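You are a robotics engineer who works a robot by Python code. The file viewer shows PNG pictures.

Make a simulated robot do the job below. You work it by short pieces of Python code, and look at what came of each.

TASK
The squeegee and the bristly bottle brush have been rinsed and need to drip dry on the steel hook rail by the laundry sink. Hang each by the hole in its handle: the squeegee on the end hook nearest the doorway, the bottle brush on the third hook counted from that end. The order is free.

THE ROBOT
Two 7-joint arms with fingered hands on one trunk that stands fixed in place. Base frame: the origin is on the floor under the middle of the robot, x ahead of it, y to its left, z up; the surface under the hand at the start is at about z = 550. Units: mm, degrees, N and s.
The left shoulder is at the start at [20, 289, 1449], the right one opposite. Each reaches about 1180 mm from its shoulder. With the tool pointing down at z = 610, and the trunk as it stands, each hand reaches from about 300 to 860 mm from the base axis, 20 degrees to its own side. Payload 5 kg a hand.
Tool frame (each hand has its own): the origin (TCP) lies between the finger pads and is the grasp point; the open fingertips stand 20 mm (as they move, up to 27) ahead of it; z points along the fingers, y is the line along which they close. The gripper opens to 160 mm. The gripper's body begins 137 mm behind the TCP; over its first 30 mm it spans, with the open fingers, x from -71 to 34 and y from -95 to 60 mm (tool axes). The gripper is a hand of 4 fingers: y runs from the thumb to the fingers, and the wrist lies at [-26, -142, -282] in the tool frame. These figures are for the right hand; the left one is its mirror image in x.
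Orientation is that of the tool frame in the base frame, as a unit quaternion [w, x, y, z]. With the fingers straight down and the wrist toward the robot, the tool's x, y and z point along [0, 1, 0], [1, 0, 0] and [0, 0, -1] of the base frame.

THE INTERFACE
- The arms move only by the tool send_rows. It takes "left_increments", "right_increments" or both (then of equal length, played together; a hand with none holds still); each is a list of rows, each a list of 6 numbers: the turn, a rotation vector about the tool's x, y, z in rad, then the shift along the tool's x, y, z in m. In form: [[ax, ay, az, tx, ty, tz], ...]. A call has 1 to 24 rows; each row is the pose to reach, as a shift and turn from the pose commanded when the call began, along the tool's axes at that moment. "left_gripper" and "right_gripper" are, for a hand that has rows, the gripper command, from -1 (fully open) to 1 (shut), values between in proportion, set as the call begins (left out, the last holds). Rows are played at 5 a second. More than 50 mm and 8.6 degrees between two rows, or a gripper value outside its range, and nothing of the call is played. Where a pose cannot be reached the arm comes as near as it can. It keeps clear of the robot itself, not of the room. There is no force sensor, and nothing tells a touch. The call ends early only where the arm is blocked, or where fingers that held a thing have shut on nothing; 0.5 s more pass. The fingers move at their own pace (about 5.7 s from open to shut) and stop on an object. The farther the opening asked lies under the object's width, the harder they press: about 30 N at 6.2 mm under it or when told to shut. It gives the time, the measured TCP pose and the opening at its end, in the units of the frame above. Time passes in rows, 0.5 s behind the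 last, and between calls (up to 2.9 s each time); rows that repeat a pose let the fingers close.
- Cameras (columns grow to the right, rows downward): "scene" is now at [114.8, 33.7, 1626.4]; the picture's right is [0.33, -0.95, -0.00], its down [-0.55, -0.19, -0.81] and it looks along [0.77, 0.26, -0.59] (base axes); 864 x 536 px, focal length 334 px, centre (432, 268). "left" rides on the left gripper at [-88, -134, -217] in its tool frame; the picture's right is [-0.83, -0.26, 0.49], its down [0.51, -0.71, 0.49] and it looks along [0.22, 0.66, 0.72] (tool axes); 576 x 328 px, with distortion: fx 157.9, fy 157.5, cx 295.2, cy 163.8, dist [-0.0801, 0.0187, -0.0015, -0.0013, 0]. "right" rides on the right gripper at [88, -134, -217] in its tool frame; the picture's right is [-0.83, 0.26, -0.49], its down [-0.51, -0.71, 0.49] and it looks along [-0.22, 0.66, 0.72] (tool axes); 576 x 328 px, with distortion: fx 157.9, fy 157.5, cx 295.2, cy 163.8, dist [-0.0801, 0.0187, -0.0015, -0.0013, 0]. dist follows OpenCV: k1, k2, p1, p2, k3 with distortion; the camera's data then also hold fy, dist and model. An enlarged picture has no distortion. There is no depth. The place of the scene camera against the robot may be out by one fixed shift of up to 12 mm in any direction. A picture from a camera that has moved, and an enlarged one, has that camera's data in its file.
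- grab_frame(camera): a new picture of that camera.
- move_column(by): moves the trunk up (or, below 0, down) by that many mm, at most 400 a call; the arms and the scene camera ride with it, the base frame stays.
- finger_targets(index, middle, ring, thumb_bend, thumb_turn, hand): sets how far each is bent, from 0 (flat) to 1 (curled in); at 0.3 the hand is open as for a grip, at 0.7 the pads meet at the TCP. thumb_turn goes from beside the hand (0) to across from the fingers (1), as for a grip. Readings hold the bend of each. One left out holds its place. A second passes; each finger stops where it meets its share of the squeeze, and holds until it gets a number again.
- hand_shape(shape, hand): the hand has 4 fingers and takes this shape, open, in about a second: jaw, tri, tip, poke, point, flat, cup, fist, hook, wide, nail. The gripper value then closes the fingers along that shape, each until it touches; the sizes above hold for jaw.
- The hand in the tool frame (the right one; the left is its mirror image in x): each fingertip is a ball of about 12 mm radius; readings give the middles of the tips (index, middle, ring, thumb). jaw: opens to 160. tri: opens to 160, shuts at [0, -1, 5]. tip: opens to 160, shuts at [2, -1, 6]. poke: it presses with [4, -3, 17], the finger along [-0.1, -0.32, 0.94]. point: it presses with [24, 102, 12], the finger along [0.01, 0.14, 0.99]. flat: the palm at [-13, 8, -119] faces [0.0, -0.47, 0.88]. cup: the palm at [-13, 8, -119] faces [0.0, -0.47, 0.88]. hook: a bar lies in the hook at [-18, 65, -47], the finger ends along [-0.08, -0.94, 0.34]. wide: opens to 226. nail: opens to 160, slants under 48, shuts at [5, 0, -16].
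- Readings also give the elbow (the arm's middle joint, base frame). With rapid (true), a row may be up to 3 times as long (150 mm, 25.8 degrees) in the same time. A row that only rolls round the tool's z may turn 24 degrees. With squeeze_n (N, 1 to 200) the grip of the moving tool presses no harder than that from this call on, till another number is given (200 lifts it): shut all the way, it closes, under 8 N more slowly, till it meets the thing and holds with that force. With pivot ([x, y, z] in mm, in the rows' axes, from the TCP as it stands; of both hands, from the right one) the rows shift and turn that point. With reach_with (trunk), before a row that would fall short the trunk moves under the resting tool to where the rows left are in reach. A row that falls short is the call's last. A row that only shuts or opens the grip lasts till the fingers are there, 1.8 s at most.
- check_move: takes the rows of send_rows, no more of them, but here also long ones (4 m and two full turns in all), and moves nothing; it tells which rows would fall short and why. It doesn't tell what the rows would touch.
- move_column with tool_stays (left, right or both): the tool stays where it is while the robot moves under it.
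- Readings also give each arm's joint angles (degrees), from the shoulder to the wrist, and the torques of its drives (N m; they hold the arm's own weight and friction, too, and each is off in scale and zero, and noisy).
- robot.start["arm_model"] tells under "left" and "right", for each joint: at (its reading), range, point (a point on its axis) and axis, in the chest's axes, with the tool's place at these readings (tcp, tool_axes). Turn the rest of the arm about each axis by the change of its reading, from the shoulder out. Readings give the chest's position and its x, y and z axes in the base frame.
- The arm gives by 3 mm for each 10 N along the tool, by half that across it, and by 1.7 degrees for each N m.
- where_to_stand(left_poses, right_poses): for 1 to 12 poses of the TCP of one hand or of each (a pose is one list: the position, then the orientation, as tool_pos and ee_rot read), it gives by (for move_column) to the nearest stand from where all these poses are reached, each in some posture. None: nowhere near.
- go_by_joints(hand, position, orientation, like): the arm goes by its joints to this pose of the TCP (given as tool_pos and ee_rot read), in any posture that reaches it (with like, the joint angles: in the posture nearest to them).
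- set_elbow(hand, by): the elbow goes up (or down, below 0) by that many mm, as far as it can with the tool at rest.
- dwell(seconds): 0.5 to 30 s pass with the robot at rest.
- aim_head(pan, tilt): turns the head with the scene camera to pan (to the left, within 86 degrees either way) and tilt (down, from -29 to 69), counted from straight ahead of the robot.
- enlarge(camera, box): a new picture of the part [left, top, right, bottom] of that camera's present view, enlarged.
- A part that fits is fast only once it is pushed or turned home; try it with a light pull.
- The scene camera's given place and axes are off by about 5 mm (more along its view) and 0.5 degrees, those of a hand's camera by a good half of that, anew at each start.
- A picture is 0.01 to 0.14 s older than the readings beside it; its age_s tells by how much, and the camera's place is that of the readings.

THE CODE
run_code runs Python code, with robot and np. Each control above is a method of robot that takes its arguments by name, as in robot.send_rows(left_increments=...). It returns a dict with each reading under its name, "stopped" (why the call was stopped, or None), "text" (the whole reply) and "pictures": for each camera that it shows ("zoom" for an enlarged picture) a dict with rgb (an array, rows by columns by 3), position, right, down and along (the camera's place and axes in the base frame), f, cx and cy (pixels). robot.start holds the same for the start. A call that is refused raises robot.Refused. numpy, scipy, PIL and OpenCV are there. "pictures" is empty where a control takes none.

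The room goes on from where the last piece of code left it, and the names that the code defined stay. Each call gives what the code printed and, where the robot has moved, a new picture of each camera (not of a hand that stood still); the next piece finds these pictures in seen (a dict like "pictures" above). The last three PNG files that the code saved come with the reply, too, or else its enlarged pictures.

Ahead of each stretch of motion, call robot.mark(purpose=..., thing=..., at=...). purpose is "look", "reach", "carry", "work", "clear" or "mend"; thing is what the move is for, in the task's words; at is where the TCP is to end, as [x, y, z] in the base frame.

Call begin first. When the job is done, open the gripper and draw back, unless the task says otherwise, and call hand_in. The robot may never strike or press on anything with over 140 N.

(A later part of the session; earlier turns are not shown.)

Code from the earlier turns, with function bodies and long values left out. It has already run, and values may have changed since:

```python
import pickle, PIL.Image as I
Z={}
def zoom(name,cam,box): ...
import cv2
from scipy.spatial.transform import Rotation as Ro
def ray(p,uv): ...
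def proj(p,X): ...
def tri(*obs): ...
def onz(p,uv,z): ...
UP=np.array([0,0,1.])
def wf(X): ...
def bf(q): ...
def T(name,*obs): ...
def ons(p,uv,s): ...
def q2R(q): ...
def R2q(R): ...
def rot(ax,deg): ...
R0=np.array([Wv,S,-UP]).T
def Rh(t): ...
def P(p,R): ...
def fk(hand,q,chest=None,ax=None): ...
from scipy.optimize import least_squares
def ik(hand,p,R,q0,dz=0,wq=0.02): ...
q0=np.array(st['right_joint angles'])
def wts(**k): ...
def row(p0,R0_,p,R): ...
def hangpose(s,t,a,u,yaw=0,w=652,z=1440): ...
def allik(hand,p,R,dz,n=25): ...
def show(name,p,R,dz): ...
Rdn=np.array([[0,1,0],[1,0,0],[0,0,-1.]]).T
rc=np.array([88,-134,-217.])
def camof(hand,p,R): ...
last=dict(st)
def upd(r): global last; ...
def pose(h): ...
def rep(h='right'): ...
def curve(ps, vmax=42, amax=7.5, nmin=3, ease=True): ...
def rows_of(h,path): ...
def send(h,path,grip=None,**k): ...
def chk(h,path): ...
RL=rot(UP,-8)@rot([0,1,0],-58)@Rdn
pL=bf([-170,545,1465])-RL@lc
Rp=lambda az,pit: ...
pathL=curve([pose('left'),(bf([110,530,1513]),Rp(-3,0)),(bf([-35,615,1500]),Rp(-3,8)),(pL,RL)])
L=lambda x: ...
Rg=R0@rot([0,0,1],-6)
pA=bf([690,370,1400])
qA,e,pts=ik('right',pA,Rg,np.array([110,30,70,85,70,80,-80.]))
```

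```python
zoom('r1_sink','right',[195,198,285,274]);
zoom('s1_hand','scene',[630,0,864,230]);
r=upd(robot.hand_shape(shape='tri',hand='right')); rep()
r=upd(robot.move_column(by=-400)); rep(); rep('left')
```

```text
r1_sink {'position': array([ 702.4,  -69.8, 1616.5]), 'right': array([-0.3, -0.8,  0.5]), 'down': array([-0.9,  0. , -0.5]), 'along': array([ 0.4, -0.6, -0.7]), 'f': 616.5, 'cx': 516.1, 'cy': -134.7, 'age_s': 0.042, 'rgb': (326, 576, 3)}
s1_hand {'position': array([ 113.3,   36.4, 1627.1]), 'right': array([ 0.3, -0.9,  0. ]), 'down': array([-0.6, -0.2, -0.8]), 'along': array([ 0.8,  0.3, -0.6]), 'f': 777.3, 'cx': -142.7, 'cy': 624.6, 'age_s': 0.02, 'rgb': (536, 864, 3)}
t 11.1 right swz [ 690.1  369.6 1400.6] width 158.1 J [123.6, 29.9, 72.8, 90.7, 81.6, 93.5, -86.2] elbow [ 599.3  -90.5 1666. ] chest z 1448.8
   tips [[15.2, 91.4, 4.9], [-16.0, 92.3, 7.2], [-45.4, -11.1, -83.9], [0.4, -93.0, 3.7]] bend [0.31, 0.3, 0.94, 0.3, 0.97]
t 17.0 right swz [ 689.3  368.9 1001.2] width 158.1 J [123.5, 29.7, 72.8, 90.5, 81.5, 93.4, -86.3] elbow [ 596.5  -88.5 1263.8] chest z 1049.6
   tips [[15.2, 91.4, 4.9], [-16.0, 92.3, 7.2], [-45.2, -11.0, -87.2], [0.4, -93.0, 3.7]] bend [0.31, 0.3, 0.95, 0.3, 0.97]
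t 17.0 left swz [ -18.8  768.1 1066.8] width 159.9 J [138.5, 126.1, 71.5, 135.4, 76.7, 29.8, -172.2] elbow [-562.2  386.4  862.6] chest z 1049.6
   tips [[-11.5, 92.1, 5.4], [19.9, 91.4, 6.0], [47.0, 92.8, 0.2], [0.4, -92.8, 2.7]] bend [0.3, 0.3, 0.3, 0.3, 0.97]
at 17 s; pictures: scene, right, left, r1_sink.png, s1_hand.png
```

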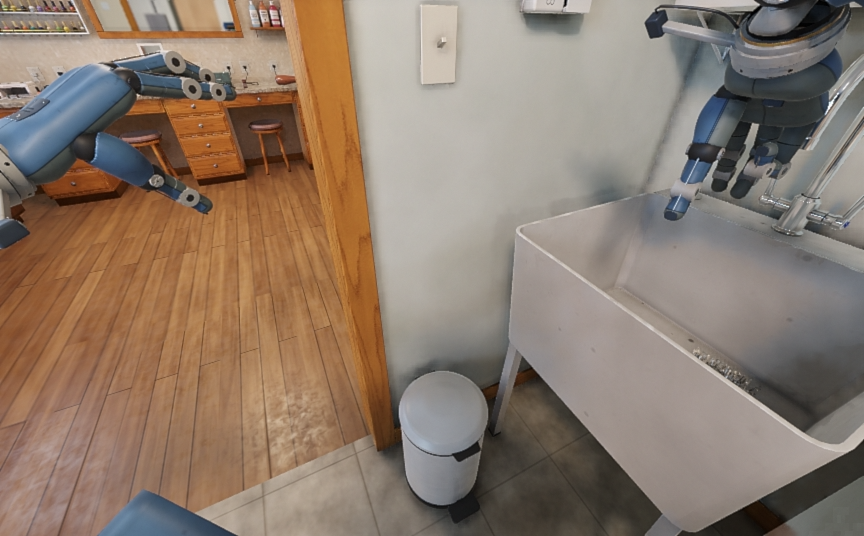

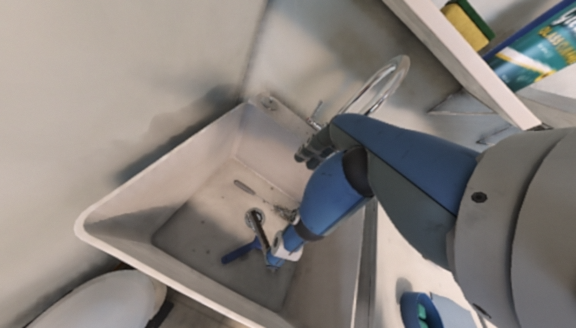

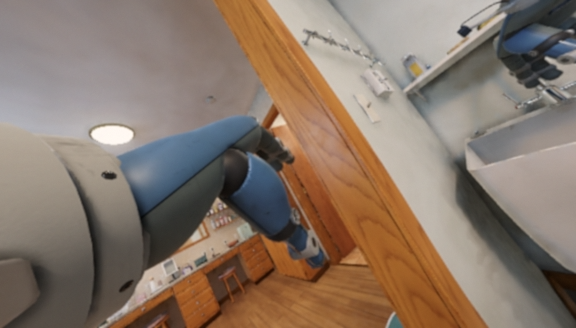

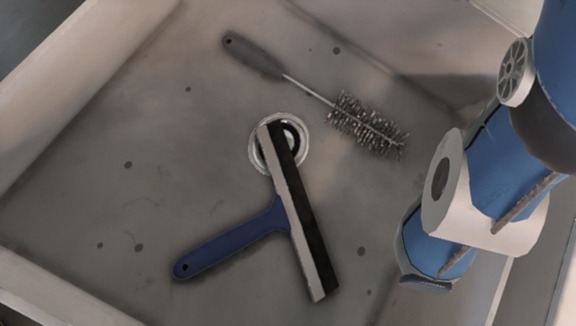

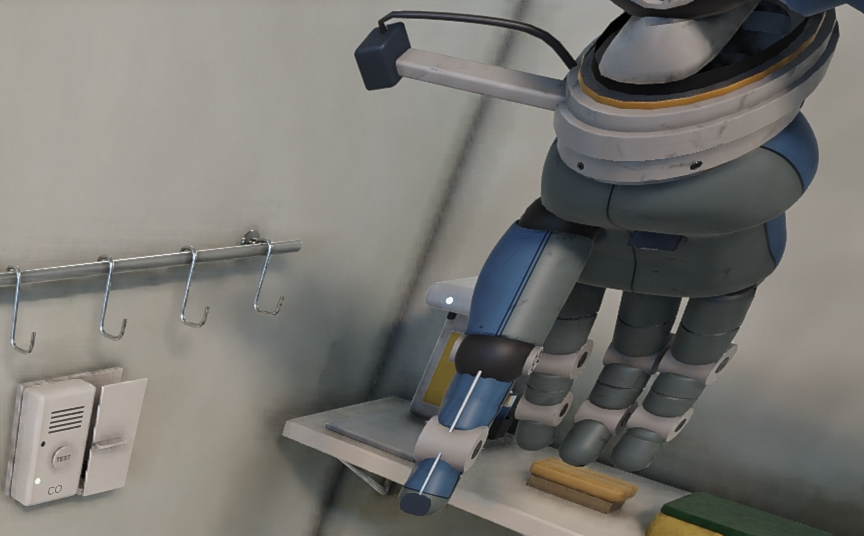

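```python
Z['right2']=seen['right'];Z['scene2']=seen['scene'];Z['left2']=seen['left']
POSE={}
def zoom(name,cam,box,save=True):
    r=robot.enlarge(camera=cam,box=[float(b) for b in box])
    p=r['pictures']['zoom']; Z[name]=p; POSE[name]=pose('right')
    if save: I.fromarray(p['rgb']).save(name+'.png')
    return p
zoom('r2_br','right',[215,170,295,226]);
zoom('r2_sq','right',[196,206,292,270]);
zoom('s2_tap','scene',[720,30,864,250]);
```

```text
at 17 s; pictures: r2_br.png, r2_sq.png, s2_tap.png
```

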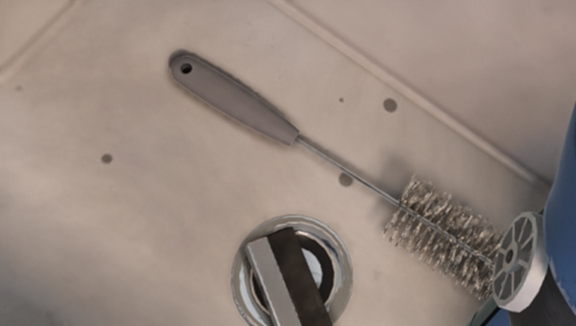

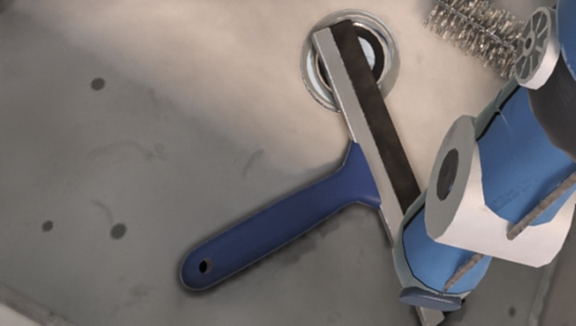

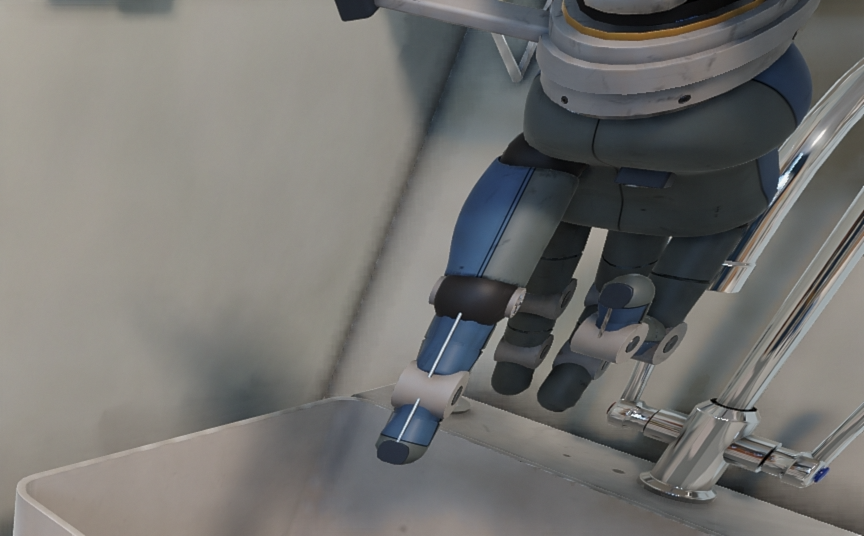

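```python
OBS={
'h1':[('s0_railA',(234,362)),('l0_rail',(237,271)),('s1_railA',(242.5,364.5)),('l1_rail',(257,179))],
'h2':[('s0_railA',(527,319)),('l0_rail',(279,180)),('s1_railA',(533.5,322)),('l1_rail',(300,146))],
'h3':[('s0_railA',(787,281)),('l0_rail',(317,100)),('r0_rail',(224,211)),('s1_railA',(793,284)),('l1_rail',(331,120))],
'h4':[('s0_railB',(337,336)),('l0_rail',(348,30)),('r0_rail',(484,253))],
'h5':[('s0_railB',(548,305)),('l0_rail2',(306,178)),('r0_rail2',(315,185)),('l1_rail',(375,84))],
'h6':[('s0_railB',(740,277)),('l0_rail2',(334,116)),('r0_rail2',(450,207)),('l1_rail',(391,71))],
'bhole':[('s0_sink',(259,50)),('l0_sink',(80,86)),('r0_sink',(349,45)),('r1_sink',(229,41)),('r2_br',(186,68.5))],
'bneck':[('s0_sink',(347,137)),('l0_sink',(169,92)),('r0_sink',(362,93)),('r1_sink',(283,75)),('r2_br',(297,137))],
'bbr':[('s0_sink',(440,226)),('l0_sink',(264,97)),('r0_sink',(375,141))],
'sqc':[('s0_sink',(290,198)),('l0_sink',(174,151)),('r0_sink',(316,118)),('r1_sink',(257,127)),('r2_sq',(313,33))],
'sqk':[('s0_sink',(332,205)),('l0_sink',(197,135)),('r0_sink',(336,123)),('r1_sink',(279,119)),('r2_sq',(350,19))],
'spot':[('s0_sink',(453,158)),('l0_sink',(226,50)),('r0_sink',(410,105)),('r1_sink',(336,50)),('r2_br',(390,105))],
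'spot2':[('s0_sink',(478,526)),('l0_sink',(434,235)),('r0_sink',(308,271)),('r1_sink',(361,252))],
'spot3':[('s0_sink',(188,92)),('l0_sink',(67,140)),('r0_sink',(302,60)),('r1_sink',(188,89)),('r2_br',(107,158.5))],
'spot4':[('l0_sink',(52,213)),('r0_sink',(231,81)),('r1_sink',(128,165)),('r2_sq',(97.5,84))],
'spot5':[('r0_sink',(189.5,140)),('r1_sink',(138.5,247.5)),('r2_sq',(118,231))],
'spot6':[('r0_sink',(174,120)),('r1_sink',(100,245)),('r2_sq',(47.5,226))],
'spot7':[('s0_sink',(400,133)),('r1_sink',(310,51)),('r2_br',(341.5,100))],
'shole':[('r0_sq',(154,154)),('r1_sink',(185,267)),('r2_sq',(205,266))],
}
from scipy.sparse import lil_matrix
CAMI={'s':0,'l':1,'r':2}
def shot(n):
    p=Z[n]; return (n[0],)+tuple(np.round(p['position'],1))
CAL=np.zeros((3,6));SH={}
def corr(n,c=None):
    p=dict(Z[n])
    if c is None: c=CAL[CAMI[n[0]]]+SH.get(shot(n),0)
    A=np.array([p['right'],p['down'],p['along']]).T
    B=A@Ro.from_rotvec(np.radians(c[:3])).as_matrix()
    p['position']=p['position']+A@c[3:]; p['right'],p['down'],p['along']=B.T
    return p
PT={}
def bundle(verbose=True):
    global CAL,SH
    names=list(OBS); shots=sorted({shot(n) for o in OBS.values() for n,_ in o})
    X0=np.array([tri(*OBS[k])[0] for k in names])
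    n1=18;n2=n1+6*len(shots)
    pri=np.array([[.5,.5,.5,7,7,8],[.3,.3,.3,2.5,2.5,3.5],[.3,.3,.3,2.5,2.5,3.5]])
    ps=np.array([.06,.06,.06,.4,.4,.4])
    ims=sorted({n for o in OBS.values() for n,_ in o})
    loc={}
    for k in names:
        for n,uv in OBS[k]:
            p=Z[n];A=np.array([p['right'],p['down'],p['along']]).T; loc[k,n]=np.linalg.solve(A,ray(p,uv)[1])
    def f(x,split=False):
        cal=x[:n1].reshape(3,6);sh=x[n1:n2].reshape(-1,6);X=x[n2:].reshape(-1,3)
        C={n:corr(n,cal[CAMI[n[0]]]+sh[shots.index(shot(n))]) for n in ims}
        r=[];mm={}
        for k,Xk in zip(names,X):
            for n,uv in OBS[k]:
                c=C[n]; d=np.array([c['right'],c['down'],c['along']]).T@loc[k,n]; v=Xk-c['position']; D=np.linalg.norm(v)
                e=v/D-d; r.append(e/(0.0007 if n[0]=='s' else 0.0012)); mm.setdefault(k,[]).append(np.linalg.norm(e)*D)
        if split: return mm
        return np.r_[np.concatenate(r),(cal/pri).ravel(),(sh/ps).ravel()]
    r=least_squares(f,np.r_[np.zeros(n2),X0.ravel()],loss='soft_l1',f_scale=2,x_scale='jac',max_nfev=25)
    cov=np.linalg.inv(r.jac.T@r.jac);sd=np.sqrt(np.diag(cov))
    CAL=r.x[:n1].reshape(3,6);SH={s:v for s,v in zip(shots,r.x[n1:n2].reshape(-1,6))}
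    mm=f(r.x,True)
    print(np.round(CAL,2).tolist(),'\n sd',np.round(sd[:18].reshape(3,6),2).tolist(),'cost',r.cost)
    for i,k in enumerate(names):
        PT[k]=r.x[n2+3*i:n2+3*i+3]
        if verbose is True or k in verbose: print(k,wf(PT[k]),'sd',sd[n2+3*i:n2+3*i+3],'res',np.array(mm[k]))
bundle()
def TC(name,*obs):
    X,e=tri(*[(corr(n),uv) for n,uv in obs]); print(name,'swz',wf(X),'err',e); return X
TC('spout',('s0_big',(612,222)),('r0_big',(313,156)),('s2_tap',(724,291)))
TC('rimFL',('s0_big',(326,260)),('r0_big',(178,129)),('s2_tap',(20,483)),('right2',(75,228)))
```

```text
[[0.25, -0.11, -0.12, 0.92, -0.18, 6.68], [0.03, 0.01, 0.19, -2.88, -0.22, -0.24], [-0.09, -0.16, -0.41, 0.0, 0.68, 3.17]] 
 sd [[0.16, 0.2, 0.17, 3.05, 3.04, 2.77], [0.16, 0.11, 0.15, 2.03, 2.04, 1.62], [0.14, 0.13, 0.18, 1.94, 1.8, 1.96]] cost 15.470000992889766
h1 [ 295.9  655.9 1440.3] sd [1.4 1.9 1.9] res [0.1 0.2 0.2 0.1]
h2 [ 395.8  655.1 1440.1] sd [1.4 1.9 1.9] res [0.3 0.4 0.1 0.4]
h3 [ 495.2  653.5 1440.3] sd [1.5 1.8 2. ] res [0.2 0.7 0.1 0.1 0.6]
h4 [ 595.2  653.1 1440.6] sd [1.6 1.9 2. ] res [0.4 0.2 0.5]
h5 [ 695.1  652.3 1440. ] sd [1.6 1.9 2.1] res [0.1 0.2 0.2 0.2]
h6 [ 795.1  651.9 1440. ] sd [1.9 1.9 2.3] res [0.2 0.4 0.1 0.5]
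bhole [864.9 499.  564.8] sd [2.4 2.2 5.3] res [0.7 1.  1.2 1.  0.5]
bneck [865.5 399.7 567.5] sd [2.3 2.3 5. ] res [0.4 1.2 0.5 1.3 1.2]
bbr [863.2 306.6 575.8] sd [2.6 2.6 5.2] res [0.1 0.6 0.8]
sqc [783.7 386.1 553.6] sd [2.1 2.2 4.9] res [0.9 0.9 2.  2.5 0.8]
sqk [811.1 365.  554.2] sd [2.1 2.3 4.8] res [0.6 0.6 0.3 0.5 0.3]
spot [947.9 347.7 549.4] sd [2.4 2.6 5. ] res [0.2 1.3 0.7 1.  0.5]
spot2 [717.8 153.5 549.4] sd [2.4 2.6 4.8] res [0.2 0.9 1.3 1.1]
spot3 [782.9 502.5 548.2] sd [2.2 2.  5.3] res [0.5 0.4 0.7 0.1 0.2]
spot4 [667.4 502.3 549.2] sd [2.1 1.9 6.6] res [0.2 0.4 0.2 0.1]
spot5 [597.1 425.9 548. ] sd [2.  2.  9.7] res [0.2 0.2 0. ]
spot6 [581.2 467.4 542.9] sd [ 2.1  2.  11. ] res [0.1 0.2 0.1]
spot7 [923.3 384.9 552.4] sd [2.6 2.7 5.4] res [0.1 0.6 0.4]
shole [602.6 362.1 564.6] sd [2.1 2.2 8. ] res [0.3 0.6 0.2]
spout swz [ 858.9  341.3 1063.1] err [2.3 2.5 4.9]
rimFL swz [520.3 612.1 863.9] err [2.8 2.5 1.6 3.5]
at 17 s; pictures: none, as the robot has not moved
```

```python
Rgb=Rh(-4)@rot([0,0,1],-4)
pre=bf([858,443,640])
path=curve([pose('right'),(bf([745,425,770]),Rg),(pre,Rgb)],vmax=32)
t=chk('right',path);print(len(path),t)
if t.startswith('every'):
    robot.mark(purpose='reach',thing='bottle brush',at=L(bf([865,443,572])))
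    send('right',path,grip=1-60/80); rep()
    c=proj(robot.grab_frame(camera='right')['pictures']['right'],bf([865,465,562]));print(c)
    zoom('r3_br','right',[c[0]-48,c[1]-27,c[0]+48,c[1]+27])
```

```text
15 every row is in reach
right fingertips at the last pose, as now bent (base frame): [[1002.0, -333.0, 632.0], [982.0, -358.0, 633.0], [890.0, -308.0, 728.0], [852.0, -225.0, 636.0]]
t 21.0 right swz [857.5 444.9 639.4] width 60.1 J [92.4, 16.7, 63.3, 53.4, 68.6, 67.9, -93.2] elbow [ 595.    43.1 1054. ] chest z 1048.9
   tips [[14.7, 42.5, 5.8], [-15.6, 42.1, 5.9], [-44.9, -10.7, -85.8], [-0.2, -44.4, 4.4]] bend [0.55, 0.55, 0.95, 0.54, 1.0]
[268.4 199.9]
at 21 s; pictures: scene, right, r3_br.png
```

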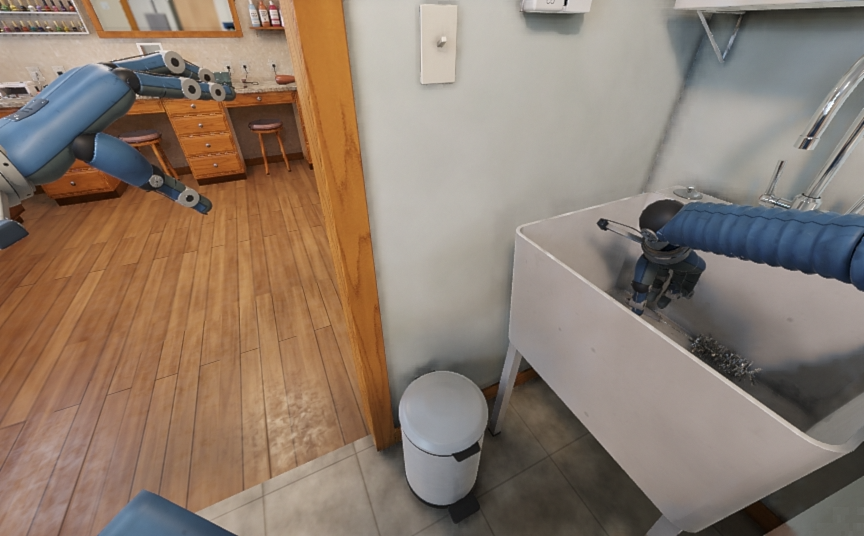

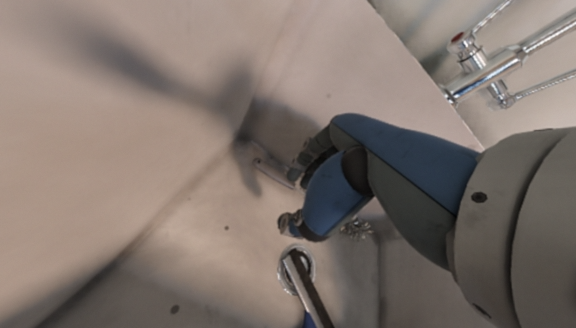

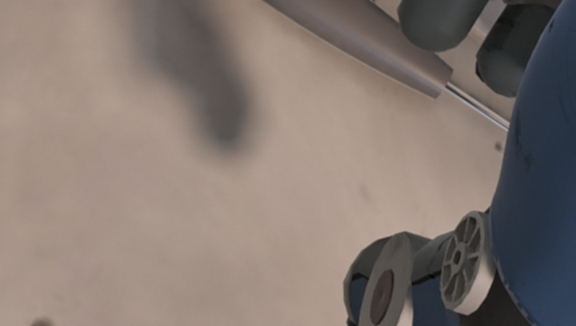

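```python
Z['right3']=seen['right'];Z['scene3']=seen['scene']
for k in ('spot3','spot4','sqc','bhole','bneck'): print(k,proj('right3',PT[k]))
print({k:v for k,v in Z['right3'].items() if k!='rgb'})
zoom('r3_h','right',[235,142,315,198]);
zoom('r3_fl','right',[160,215,330,328]);
zoom('s3_br','scene',[610,280,790,400]);
```

```text
spot3 [227.2 229. ]
spot4 [176.2 310.7]
sqc [282.9 258.6]
bhole [254.9 190.3]
bneck [295.1 215.4]
{'position': array([ 888. , -122.2,  849.8]), 'right': array([-0.3, -0.8,  0.5]), 'down': array([-0.9,  0.1, -0.5]), 'along': array([ 0.3, -0.6, -0.7]), 'f': 157.9, 'cx': 295.2, 'cy': 163.8, 'fy': 157.5, 'dist': array([-0.1,  0. , -0. , -0. ,  0. ]), 'model': 'radial', 'age_s': 0.028}
at 21 s; pictures: r3_h.png, r3_fl.png, s3_br.png
```

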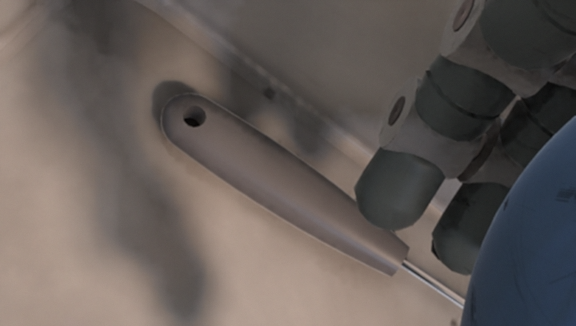

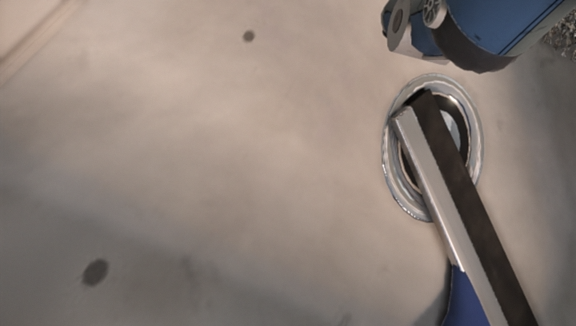

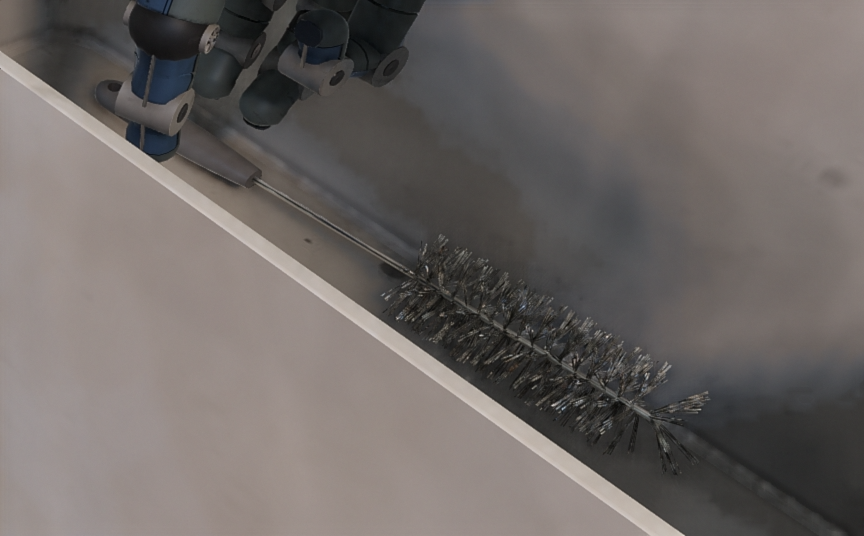

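```python
OBS['spot3'].append(('r3_fl',(249,36)));OBS['spot4'].append(('r3_fl',(95,272.5)));OBS['sqc'].append(('r3_fl',(391,119)))
OBS['spot7']+= [('r3_br',(498.5,146)),('s3_br',(307.5,241))]
OBS['bneck2']=[('r3_h',(402,263)),('s3_br',(254,180))]
OBS['bhole2']=[('r3_h',(194.5,116)),('s3_br',(112,87))]
bundle()
c=corr('r3_h')
for uv in [(194.5,116),(183,118),(206,114),(195,105),(194,127),(162,112),(170,100),(195,94),(270,208),(305,163),(390,275),(409,248)]:
    print(uv,wf(onz(c,uv,563)))
s_=wf(PT['bneck2'])[0]
for uv in [(254,180),(412,275),(650,417)]: print(ons(corr('s3_br'),uv,s_))
print(wf(onz(corr('s3_br'),(412,275),576)),wf(onz(corr('s3_br'),(650,417),586)))
for uv in [(150,8),(268,94),(360,165)]: print('back edge',wf(onz(c,uv,550)))
TC('rimBL',('s0_big',(487,193)),('l0_big',(177,158)),('r0_big',(311,105)),('right2',(246,100)))
```

```text
[[0.25, -0.02, -0.09, -0.07, -0.02, 6.85], [0.05, 0.01, 0.2, -2.82, 0.09, -0.31], [-0.07, -0.16, -0.45, 0.02, 0.75, 3.17]] 
 sd [[0.14, 0.19, 0.16, 2.97, 2.93, 2.6], [0.14, 0.1, 0.15, 2.01, 1.98, 1.6], [0.11, 0.09, 0.17, 1.76, 1.68, 1.76]] cost 24.172527651366373
h1 [ 295.7  655.8 1440.2] sd [1.4 1.8 1.7] res [0.1 0.2 0.2 0.1]
h2 [ 395.6  655.  1439.9] sd [1.4 1.8 1.7] res [0.2 0.4 0.1 0.4]
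h3 [ 495.1  653.4 1440.1] sd [1.5 1.8 1.7] res [0.3 0.7 0.2 0.2 0.6]
h4 [ 595.2  653.  1440.3] sd [1.6 1.8 1.8] res [0.4 0.2 0.4]
h5 [ 695.1  652.1 1439.9] sd [1.6 1.9 1.8] res [0.1 0.2 0.2 0.2]
h6 [ 795.1  651.6 1439.9] sd [1.8 1.9 1.9] res [0.3 0.4 0.2 0.4]
bhole [865.8 499.  563.2] sd [2.2 1.9 3.8] res [0.5 1.1 1.  0.9 0.4]
bneck [866.4 399.5 565.8] sd [2.1 2.  3.6] res [0.5 1.3 0.7 1.3 1.3]
bbr [864.1 306.2 574.1] sd [2.5 2.3 4. ] res [0.1 0.6 0.7]
sqc [783.  386.4 552.1] sd [1.8 1.9 2.6] res [2.2 1.4 0.6 3.9 0.6 0.9]
sqk [812.  364.8 552.5] sd [2.  2.  3.5] res [0.6 0.7 0.3 0.4 0.2]
spot [949.2 347.4 547.5] sd [2.3 2.2 3.7] res [0.1 1.1 0.7 1.1 0.4]
spot2 [718.5 153.  547.3] sd [2.1 2.4 3.7] res [0.3 0.9 1.2 1. ]
spot3 [784.  502.3 546.8] sd [1.7 1.8 3.3] res [0.8 0.3 0.8 0.3 0.3 0.2]
spot4 [668.3 502.1 546.4] sd [1.7 1.8 2.9] res [0.5 0.2 0.3 0.5 0.1]
spot5 [597.5 425.7 545.8] sd [1.8 2.  8.7] res [0.1 0.4 0.1]
spot6 [581.5 467.2 540.5] sd [1.9 2.  9.9] res [0.1 0.3 0.2]
spot7 [927. 385. 548.] sd [2.  2.  2.5] res [0.4 2.2 0.7 0.5 0.3]
shole [603.  361.7 562.9] sd [1.8 2.1 7.2] res [0.3 0.5 0.2]
bneck2 [923.7 424.7 566. ] sd [2.  2.2 2.8] res [0.  0.1]
bhole2 [923.2 524.1 565.2] sd [2.3 2.2 3.4] res [0.2 0.7]
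(194.5, 116) [924.9 523.9 563. ]
(183, 118) [921.1 526.9 563. ]
(206, 114) [928.8 520.9 563. ]
(195, 105) [929.2 526.2 563. ]
(194, 127) [920.7 521.7 563. ]
(162, 112) [917.8 534.3 563. ]
(170, 100) [924.3 534.7 563. ]
(195, 94) [933.4 528.6 563. ]
(270, 208) [910.8 481.3 563. ]
(305, 163) [937.8 478.2 563. ]
(390, 275) [917.7 426.3 563. ]
(409, 248) [934.  423.3 563. ]
[923.7 424.7 566.1]
[923.7 331.4 572.9]
[923.7 215.5 582. ]
[919.6 330.3 576. ] [918.2 214.9 586. ]
back edge [965.  563.2 550. ]
back edge [965.7 504.1 550. ]
back edge [964.4 454.2 550. ]
rimBL swz [989.6 619.7 857.2] err [3.2 5.1 1.3 4.1]
at 21 s; pictures: none, as the robot has not moved
```

```python
zoom('r3_wall','right',[215,70,385,200]);
zoom('s3_hand','scene',[590,190,740,325]);
zoom('s3_lh','scene',[60,35,250,225]);
```

```text
at 21 s; pictures: r3_wall.png, s3_hand.png, s3_lh.png
```

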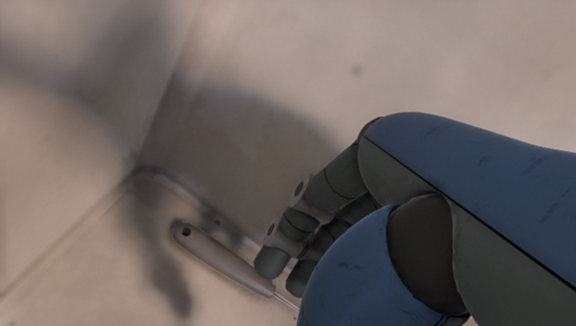

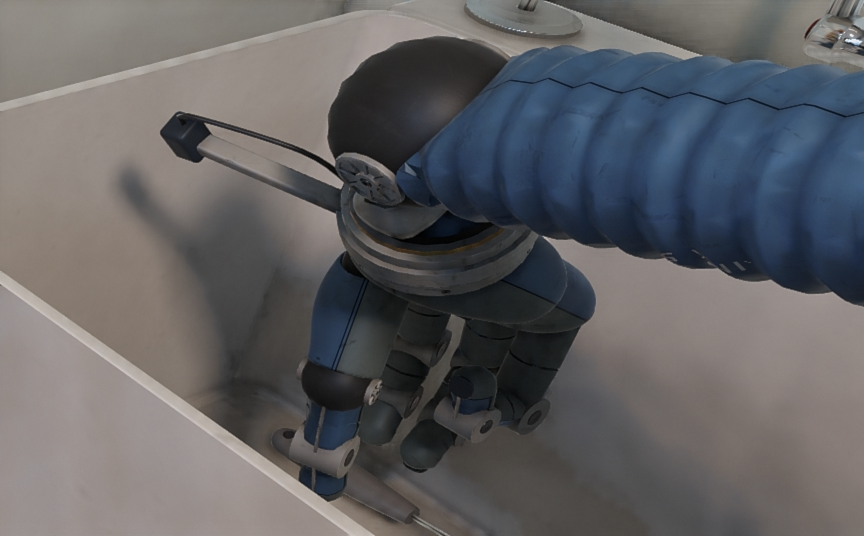

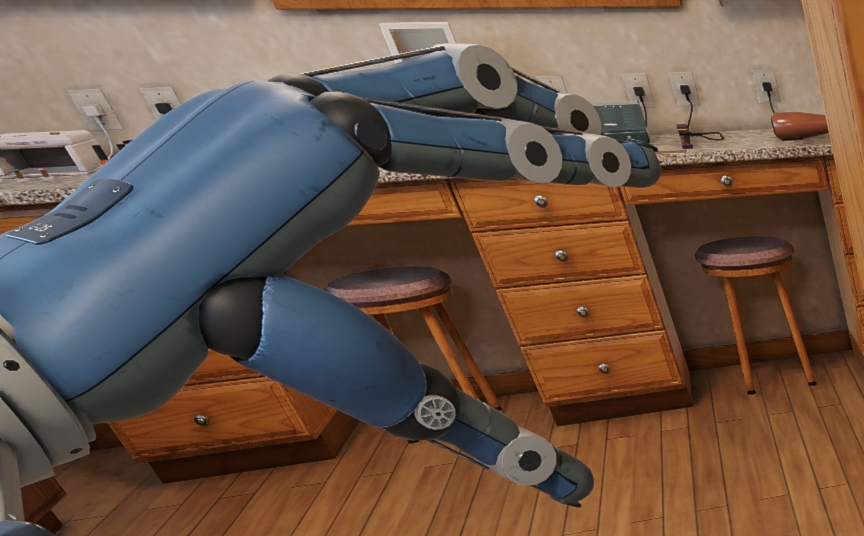

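```python
TC('wall spot A',('s0_sink',(696,153)),('s3_br',(833,178)))
TC('wall spot B',('r3_wall',(357,70)),('s2_tap',(403,528)))
TC('fillet spot',('r3_h',(269,94)),('s0_sink',(326,15)))
TC('wall spot C',('s0_big',(630,308)),('scene3',(791,318)))
def ontool(n,uv,axis,val,P_):
    o,d=ray(corr(n),uv); p,R=P_; o=R.T@(o-p); d=R.T@d; return o+d*(val-o[axis])/d[axis]
PL=pose('left');PR=pose('right')
print('left open index');
for uv,x in [((370,135),-22),((536,153),-25),((610,162),-23),((643,165),-11)]: print(ontool('s3_lh',uv,0,x,PL))
print('left open middle')
for uv,x in [((489,77),5),((579,121),8)]: print(ontool('s3_lh',uv,0,x,PL))
print('left thumb')
for uv,x in [((240,318),-10),((435,412),-18),((529,460),-14),((570,480),0)]: print(ontool('s3_lh',uv,0,x,PL))
print('right index now')
for uv,x in [((463,12),29),((396,110),27),((393,195),15)]: print(ontool('r3_h',uv,0,x,PR))
print('right by scene')
for nm,uv,x in [('ring pip',(392,67),-61),('ring dip',(339,75),-58),('idx dip',(255,50),2)]: print(nm,ontool('s3_br',uv,0,x,PR))
print('idx pip',ontool('s3_hand',(442,346),0,0,PR),'ring pip',ontool('s3_hand',(535,417),0,-61,PR))
```

```text
wall spot A swz [981.7 230.5 713.8] err [0.2 0.2]
wall spot B swz [985.4 502.  745.9] err [0.5 0.5]
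fillet spot swz [966.9 503.6 549.1] err [0.2 0.2]
wall spot C swz [1326.7  312.2  536.7] err [36.6 36.6]
left open index
[ -22.    44.8 -118.2]
[-25.   68.3 -52.8]
[-23.   81.2 -15.3]
[-11.   90.8  10.5]
left open middle
[  5.   99.3 -62.4]
[  8.  101.1 -15.5]
left thumb
[ -10.   -48.  -148.1]
[-18.  -70.6 -75.5]
[-14.  -86.5 -25.8]
[  0.  -95.1   7. ]
right index now
[ 29.   75.5 -41.2]
[27.  61.8 -3.4]
[15.  39.3  6.6]
right by scene
ring pip [-61.   59.1 -41.3]
ring dip [-58.    0.8 -57.4]
idx dip [  2.   50.6 -17.7]
idx pip [  0.   52.9 -62.9] ring pip [-61.   58.5 -41.5]
at 21 s; pictures: none, as the robot has not moved
```

```python
print('left rim',[wf(onz(corr('right2'),uv,860)) for uv in [(100,205),(170,157),(235,110)]],[wf(onz(corr('r3_wall'),uv,549)) for uv in [(0,298),(120,190)]])
Rk=Rh(-4)@rot([1,0,0],-2)
print(wf(Rk@np.array([0,-93,3.7])),wf(Rk@np.array([-16,92.3,7.2])),wf(Rk@np.array([15.2,91.4,4.9])),wf(Rk@rc))
path=curve([pose('right'),(bf([859.5,467,620]),Rk),(bf([859.5,467,596]),Rk)],nmin=15)
t=chk('right',path);print(len(path),t)
if t.startswith('every'):
    robot.mark(purpose='reach',thing='bottle brush',at=L(bf([859.5,467,570])))
    send('right',path,grip=-1); rep()
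    zoom('r4_h','right',[235,112,345,185]); zoom('s4_br','scene',[610,270,730,350]);
```

```text
left rim [array([554.7, 617.8, 860. ]), array([682.9, 614.1, 860. ]), array([914.6, 615.2, 860. ])] [array([802.2, 597.2, 549. ]), array([930. , 592.4, 549. ])]
[-92.8  -0.5  -6.9] [ 92.5 -16.2  -2.8] [91.5 15.  -2.8] [-141.5  102.6  205.5]
15 every row is in reach
right fingertips at the last pose, as now bent (base frame): [[980.0, -290.0, 590.0], [959.0, -311.0, 592.0], [903.0, -289.0, 684.0], [909.0, -240.0, 590.0]]
t 24.3 right swz [859.7 466.3 595.8] width 159.9 J [87.3, 9.7, 62.3, 41.8, 68.1, 66.9, -91.6] elbow [ 565.3   84.2 1011.9] chest z 1048.9
   tips [[15.1, 91.4, 4.5], [-15.1, 91.7, 7.2], [-44.9, -10.7, -85.8], [0.8, -93.3, 3.0]] bend [0.3, 0.3, 0.95, 0.3, 0.97]
at 24 s; pictures: scene, right, r4_h.png, s4_br.png
```

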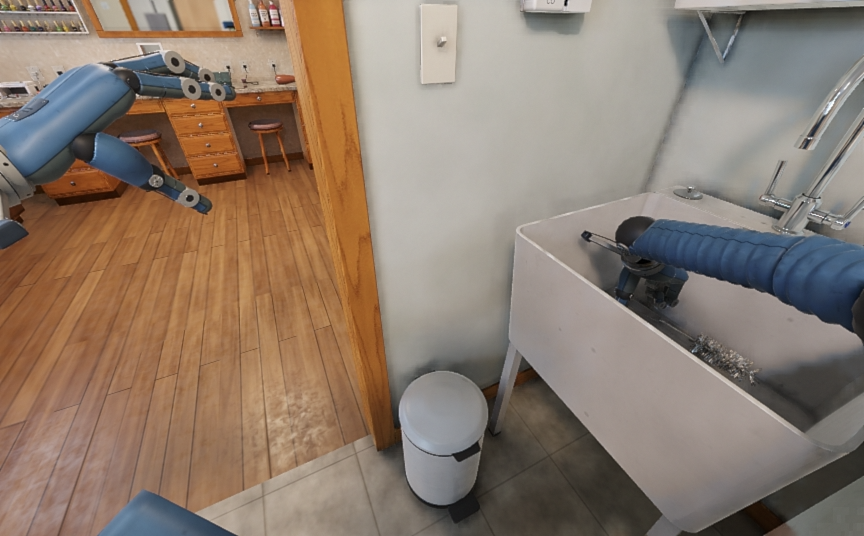

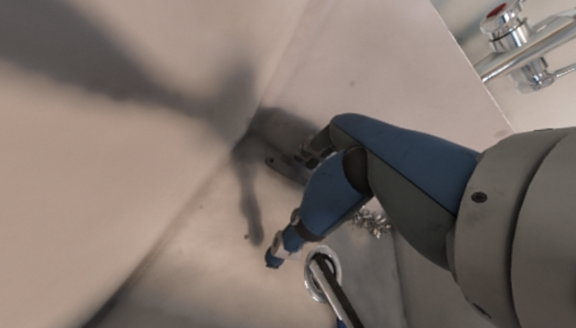

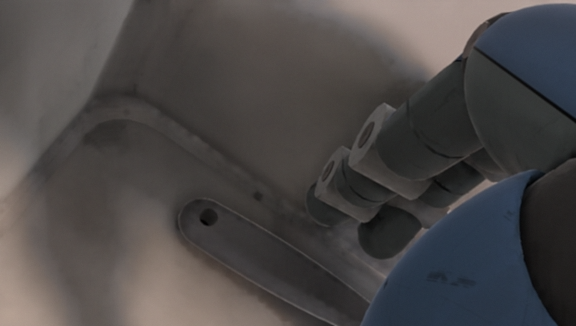

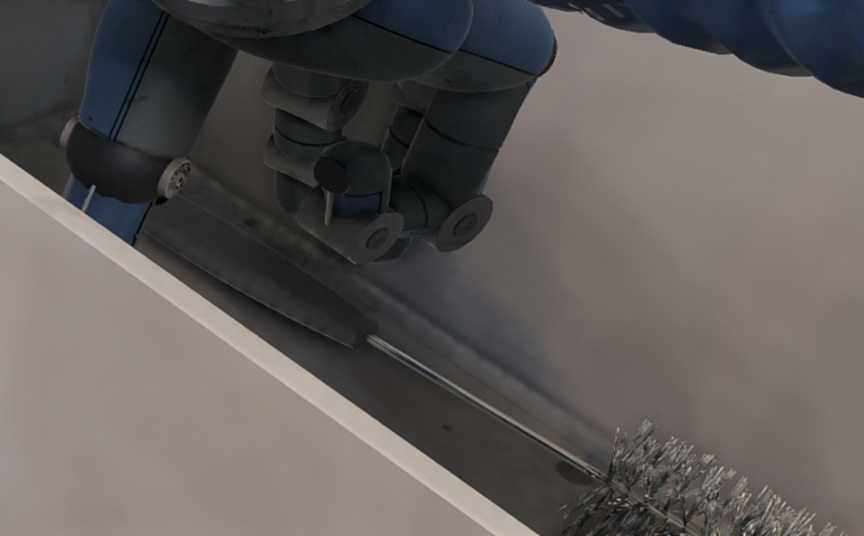

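```python
c=corr('r4_h');p,R=pose('right')
for tp in last['right_fingertips']: print(wf(p+R@tp),proj(c,p+R@tp))
print(wf(onz(c,(208,216),564.5)),wf(onz(c,(257.5,195.5),549)))
for uv in [(300,250),(350,288),(245,279),(300,310)]: print(wf(onz(c,uv,562)))
im=Z['r4_h']['rgb'].astype(float); im=np.clip(255*(im/160)**0.8,0,255).astype(np.uint8)
im=cv2.resize(im,None,fx=2,fy=2,interpolation=cv2.INTER_CUBIC)
for tp in last['right_fingertips'][:2]:
    X=p+R@tp; uv=proj(c,X)*2; cv2.circle(im,(int(uv[0]),int(uv[1])),int(2*12*c['f']/((X-c['position'])@c['along'])),(255,0,0),1)
I.fromarray(im).save('ov.png')
```

```text
[951.1 481.3 593. ] [337.  198.6]
[951.6 451.  592.5] [386.8 234.6]
[846.4 427.6 684.2] [582.9 385.5]
[766.5 466.6 589.9] [224.4 654.8]
[923.7 525.4 564.5] [966.7 505.1 549. ]
[940.1 477.9 562. ]
[937.9 446.4 562. ]
[907.3 497.5 562. ]
[909.5 467.7 562. ]
at 24 s; pictures: ov.png
```

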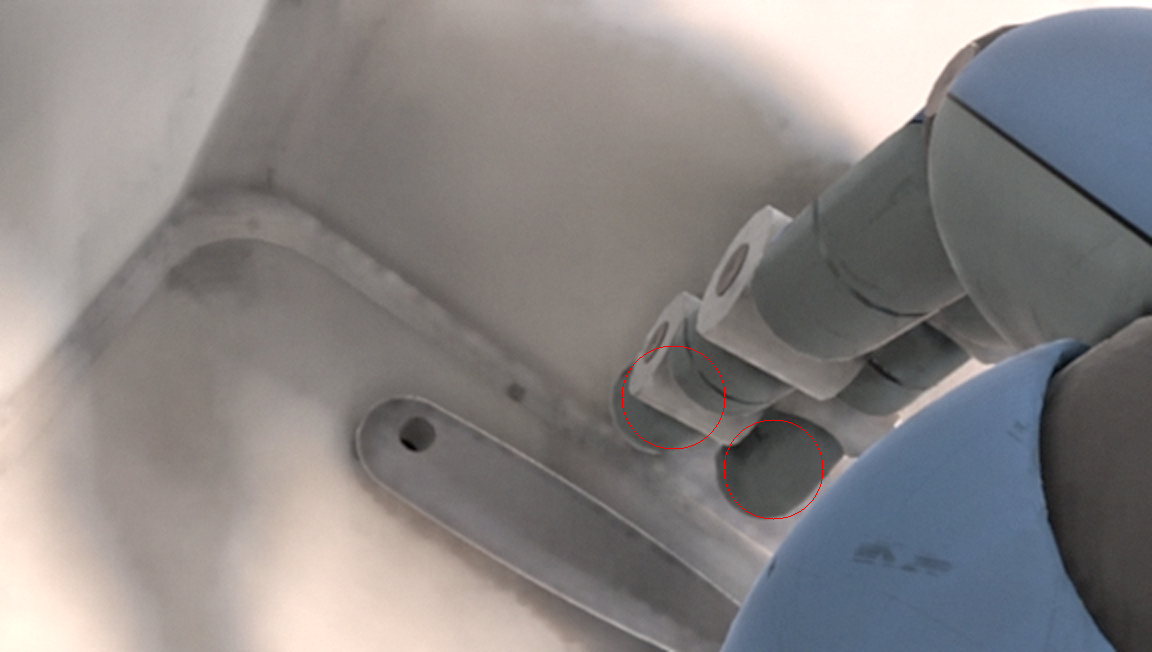

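```python
path=curve([pose('right'),(bf([860.7,468,570]),Rk)],nmin=5)
send('right',path); rep(); print(last['right_joint torques'])
p,R=pose('right'); ok=(not last.get('stopped')) and abs(p[2]-570)<2.5
if ok:
    robot.mark(purpose='work',thing='bottle brush',at=L(bf([860,468,569])))
    R1=Rh(-4)@rot([1,0,0],-0.5)
    path=curve([pose('right'),(bf([860,468,569]),R1)],nmin=14)
    send('right',path,grip=1-62/80); rep(); print(last['right_joint torques'])
zoom('r5_h','right',[225,165,335,235]);
```

```text
t 25.8 right swz [861.3 469.  571.5] width 159.4 J [84.8, 7.7, 61.6, 37.9, 67.4, 65.2, -91.2] elbow [555.5  99.  993.3] chest z 1048.9
   tips [[15.1, 91.4, 4.5], [-15.3, 90.3, 6.1], [-44.9, -10.7, -85.8], [0.2, -93.4, 3.1]] bend [0.3, 0.31, 0.95, 0.3, 0.97]
[54.19, -3.08, 11.17, -9.26, -4.31, -0.59, 0.92]
t 30.8 right swz [861.9 468.  571.4] width 61.1 J [84.6, 7.9, 62.9, 36.3, 69.2, 64.6, -93.9] elbow [554.9  94.8 994.5] chest z 1048.8
   tips [[15.0, 42.9, 5.2], [-14.3, 43.0, 6.4], [-45.2, -10.8, -86.1], [0.5, -43.6, 5.2]] bend [0.55, 0.54, 0.95, 0.55, 1.0]
[44.25, -5.34, 10.63, -5.09, -2.71, -0.8, 0.87]
at 31 s; pictures: scene, right, r5_h.png
```

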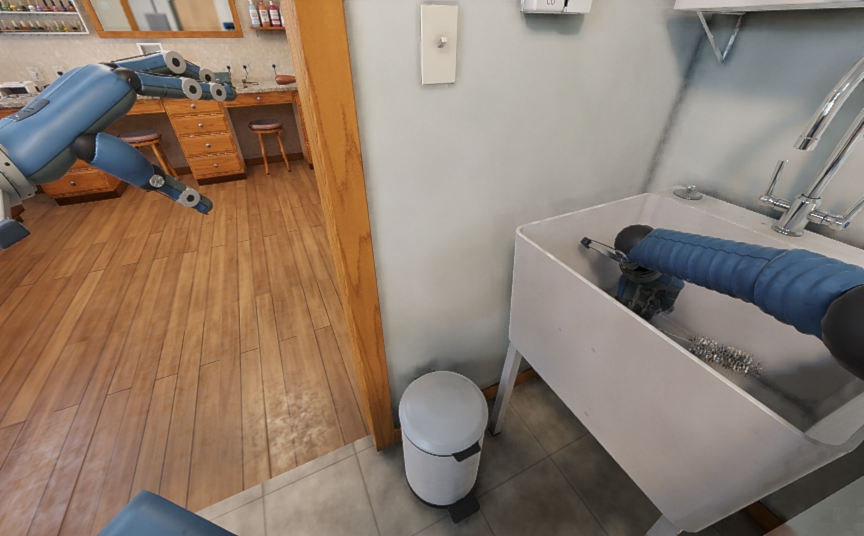

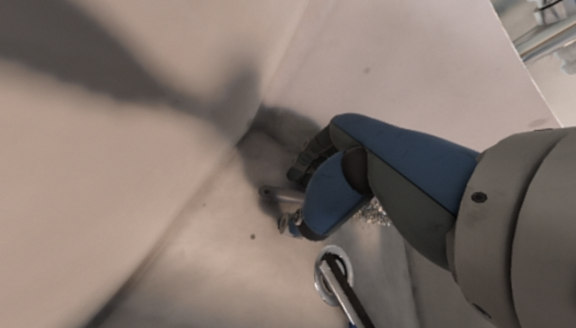

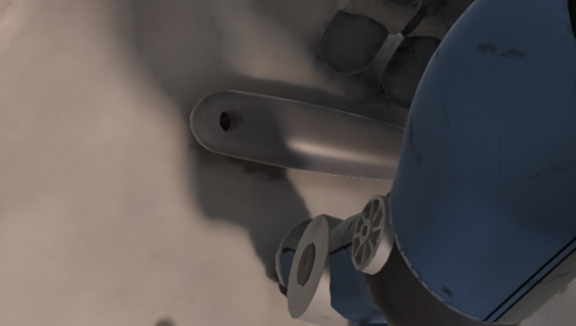

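```python
def bright(n,g=160,s=2):
    im=Z[n]['rgb'].astype(float); im=np.clip(255*(im/g)**0.8,0,255).astype(np.uint8)
    return cv2.resize(im,None,fx=s,fy=s,interpolation=cv2.INTER_CUBIC)
c=corr('r5_h')
for uv,z in [((229,120),564.5),((191,118),560),((232,90),561),((300,101),561),((400,126),563),((215,152),561),((300,169),562),((390,179),563)]: print(uv,wf(onz(c,uv,z)))
zoom('s5_br','scene',[630,295,774,385]);
zoom('r5_w','right',[240,165,410,240]);
I.fromarray(bright('r5_h')).save('ov.png')
p,R=pose('right');print(Ro.from_matrix(R0.T@R).as_rotvec()*57.3)
```

```text
(229, 120) [847.9 517.6 564.5]
(191, 118) [843.9 528.8 560. ]
(232, 90) [860.7 520.4 561. ]
(300, 101) [871.7 495.  561. ]
(400, 126) [884.9 452.3 563. ]
(215, 152) [836.9 516.5 561. ]
(300, 169) [846.7 486.  562. ]
(390, 179) [861.5 450.5 563. ]
[-0.5 -3.5  0.1]
at 31 s; pictures: s5_br.png, r5_w.png, ov.png
```

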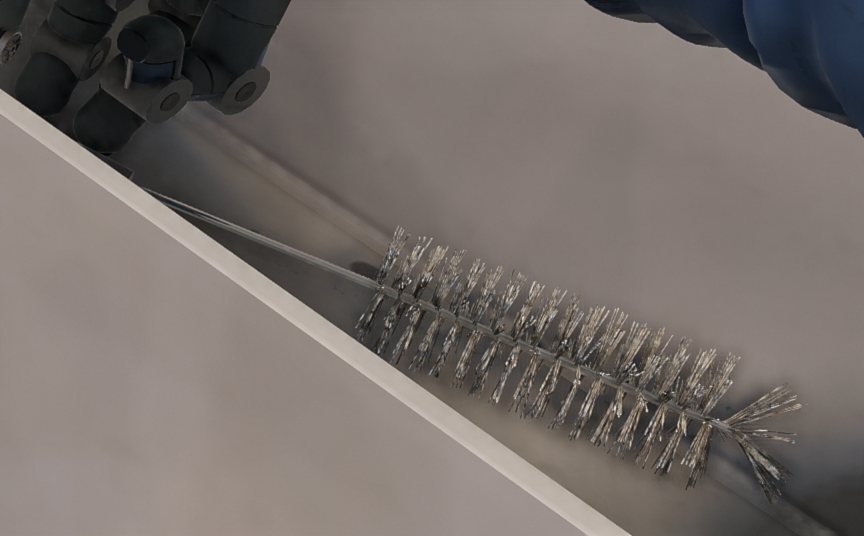

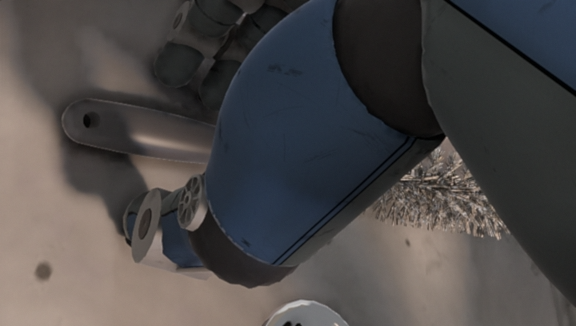

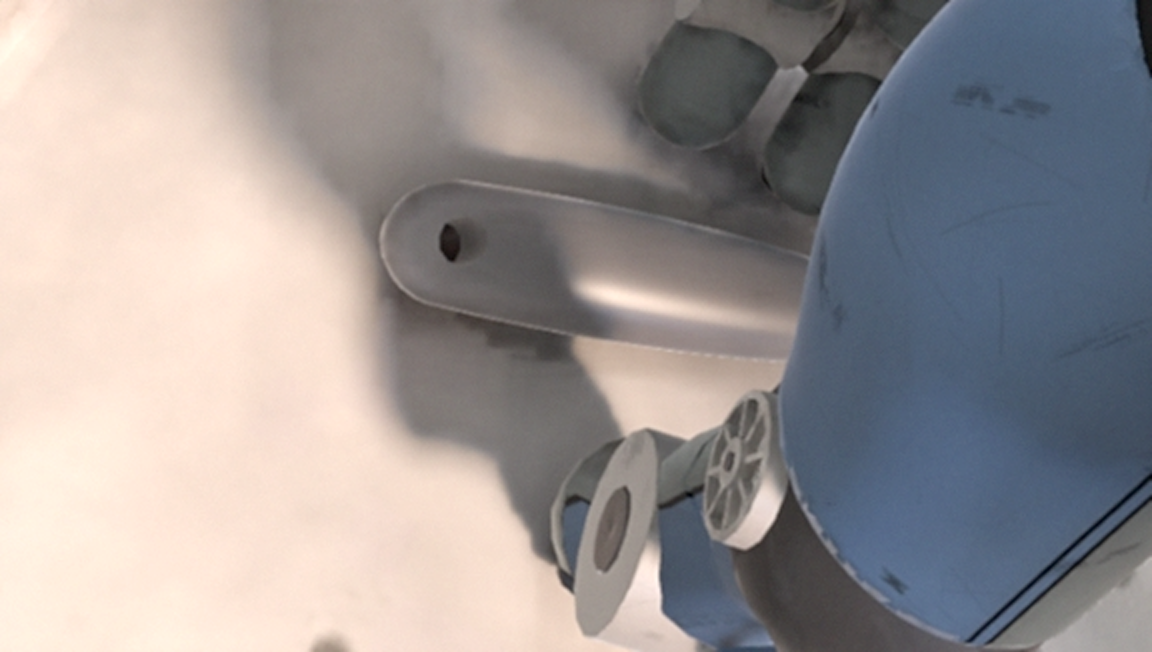

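```python
print(wf(onz(corr('s5_br'),(150,192),567)),wf(onz(corr('s5_br'),(375,286),574)),wf(onz(corr('s5_br'),(728,430),583)))
CMD={'right':(bf([859.6,467.2,567.6]),R1)}
def send(h,path,grip=None,base=None,**k):
    b=base if base is not None else pose(h)
    a={h+'_increments':[row(b[0],b[1],*x) for x in path]}
    if grip is not None: a[h+'_gripper']=float(grip)
    r=upd(robot.send_rows(**a,**k)); CMD[h]=path[-1]; return r
Rgb=rot(UP,22)@Rh(-4)
pg=bf([867,467.3,571.8])
path=curve([CMD['right'],(bf([863,467.3,576]),rot(UP,8)@Rh(-4)),(pg,Rgb)],nmin=5)
t=chk('right',path);print(len(path),t)
if t.startswith('every'):
    robot.mark(purpose='reach',thing='bottle brush',at=L(pg))
    send('right',path,grip=1-46/80,base=CMD['right']); rep(); print(last['right_joint torques'])
    zoom('r6_h','right',[230,165,326,225]); I.fromarray(bright('r6_h')).save('r6_h.png')
```

```text
[884.1 414.2 567. ] [910.3 332.  574. ] [948.  222.1 583. ]
5 every row is in reach
right fingertips at the last pose, as now bent (base frame): [[989.0, -277.0, 560.0], [978.0, -305.0, 562.0], [919.0, -306.0, 657.0], [903.0, -258.0, 563.0]]
t 32.4 right swz [868.6 466.8 572.4] width 46.7 J [87.1, 16.8, 62.3, 48.9, 67.5, 51.7, -108.6] elbow [ 601.3   41.7 1015.4] chest z 1048.8
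   tips [[15.1, 35.8, 7.0], [-14.5, 35.0, 5.6], [-45.3, -10.9, -86.5], [-0.8, -38.2, 5.4]] bend [0.58, 0.58, 0.95, 0.58, 1.0]
[50.09, -2.7, 15.36, -6.58, -3.0, -1.48, 0.88]
at 32 s; pictures: scene, right, r6_h.png
```

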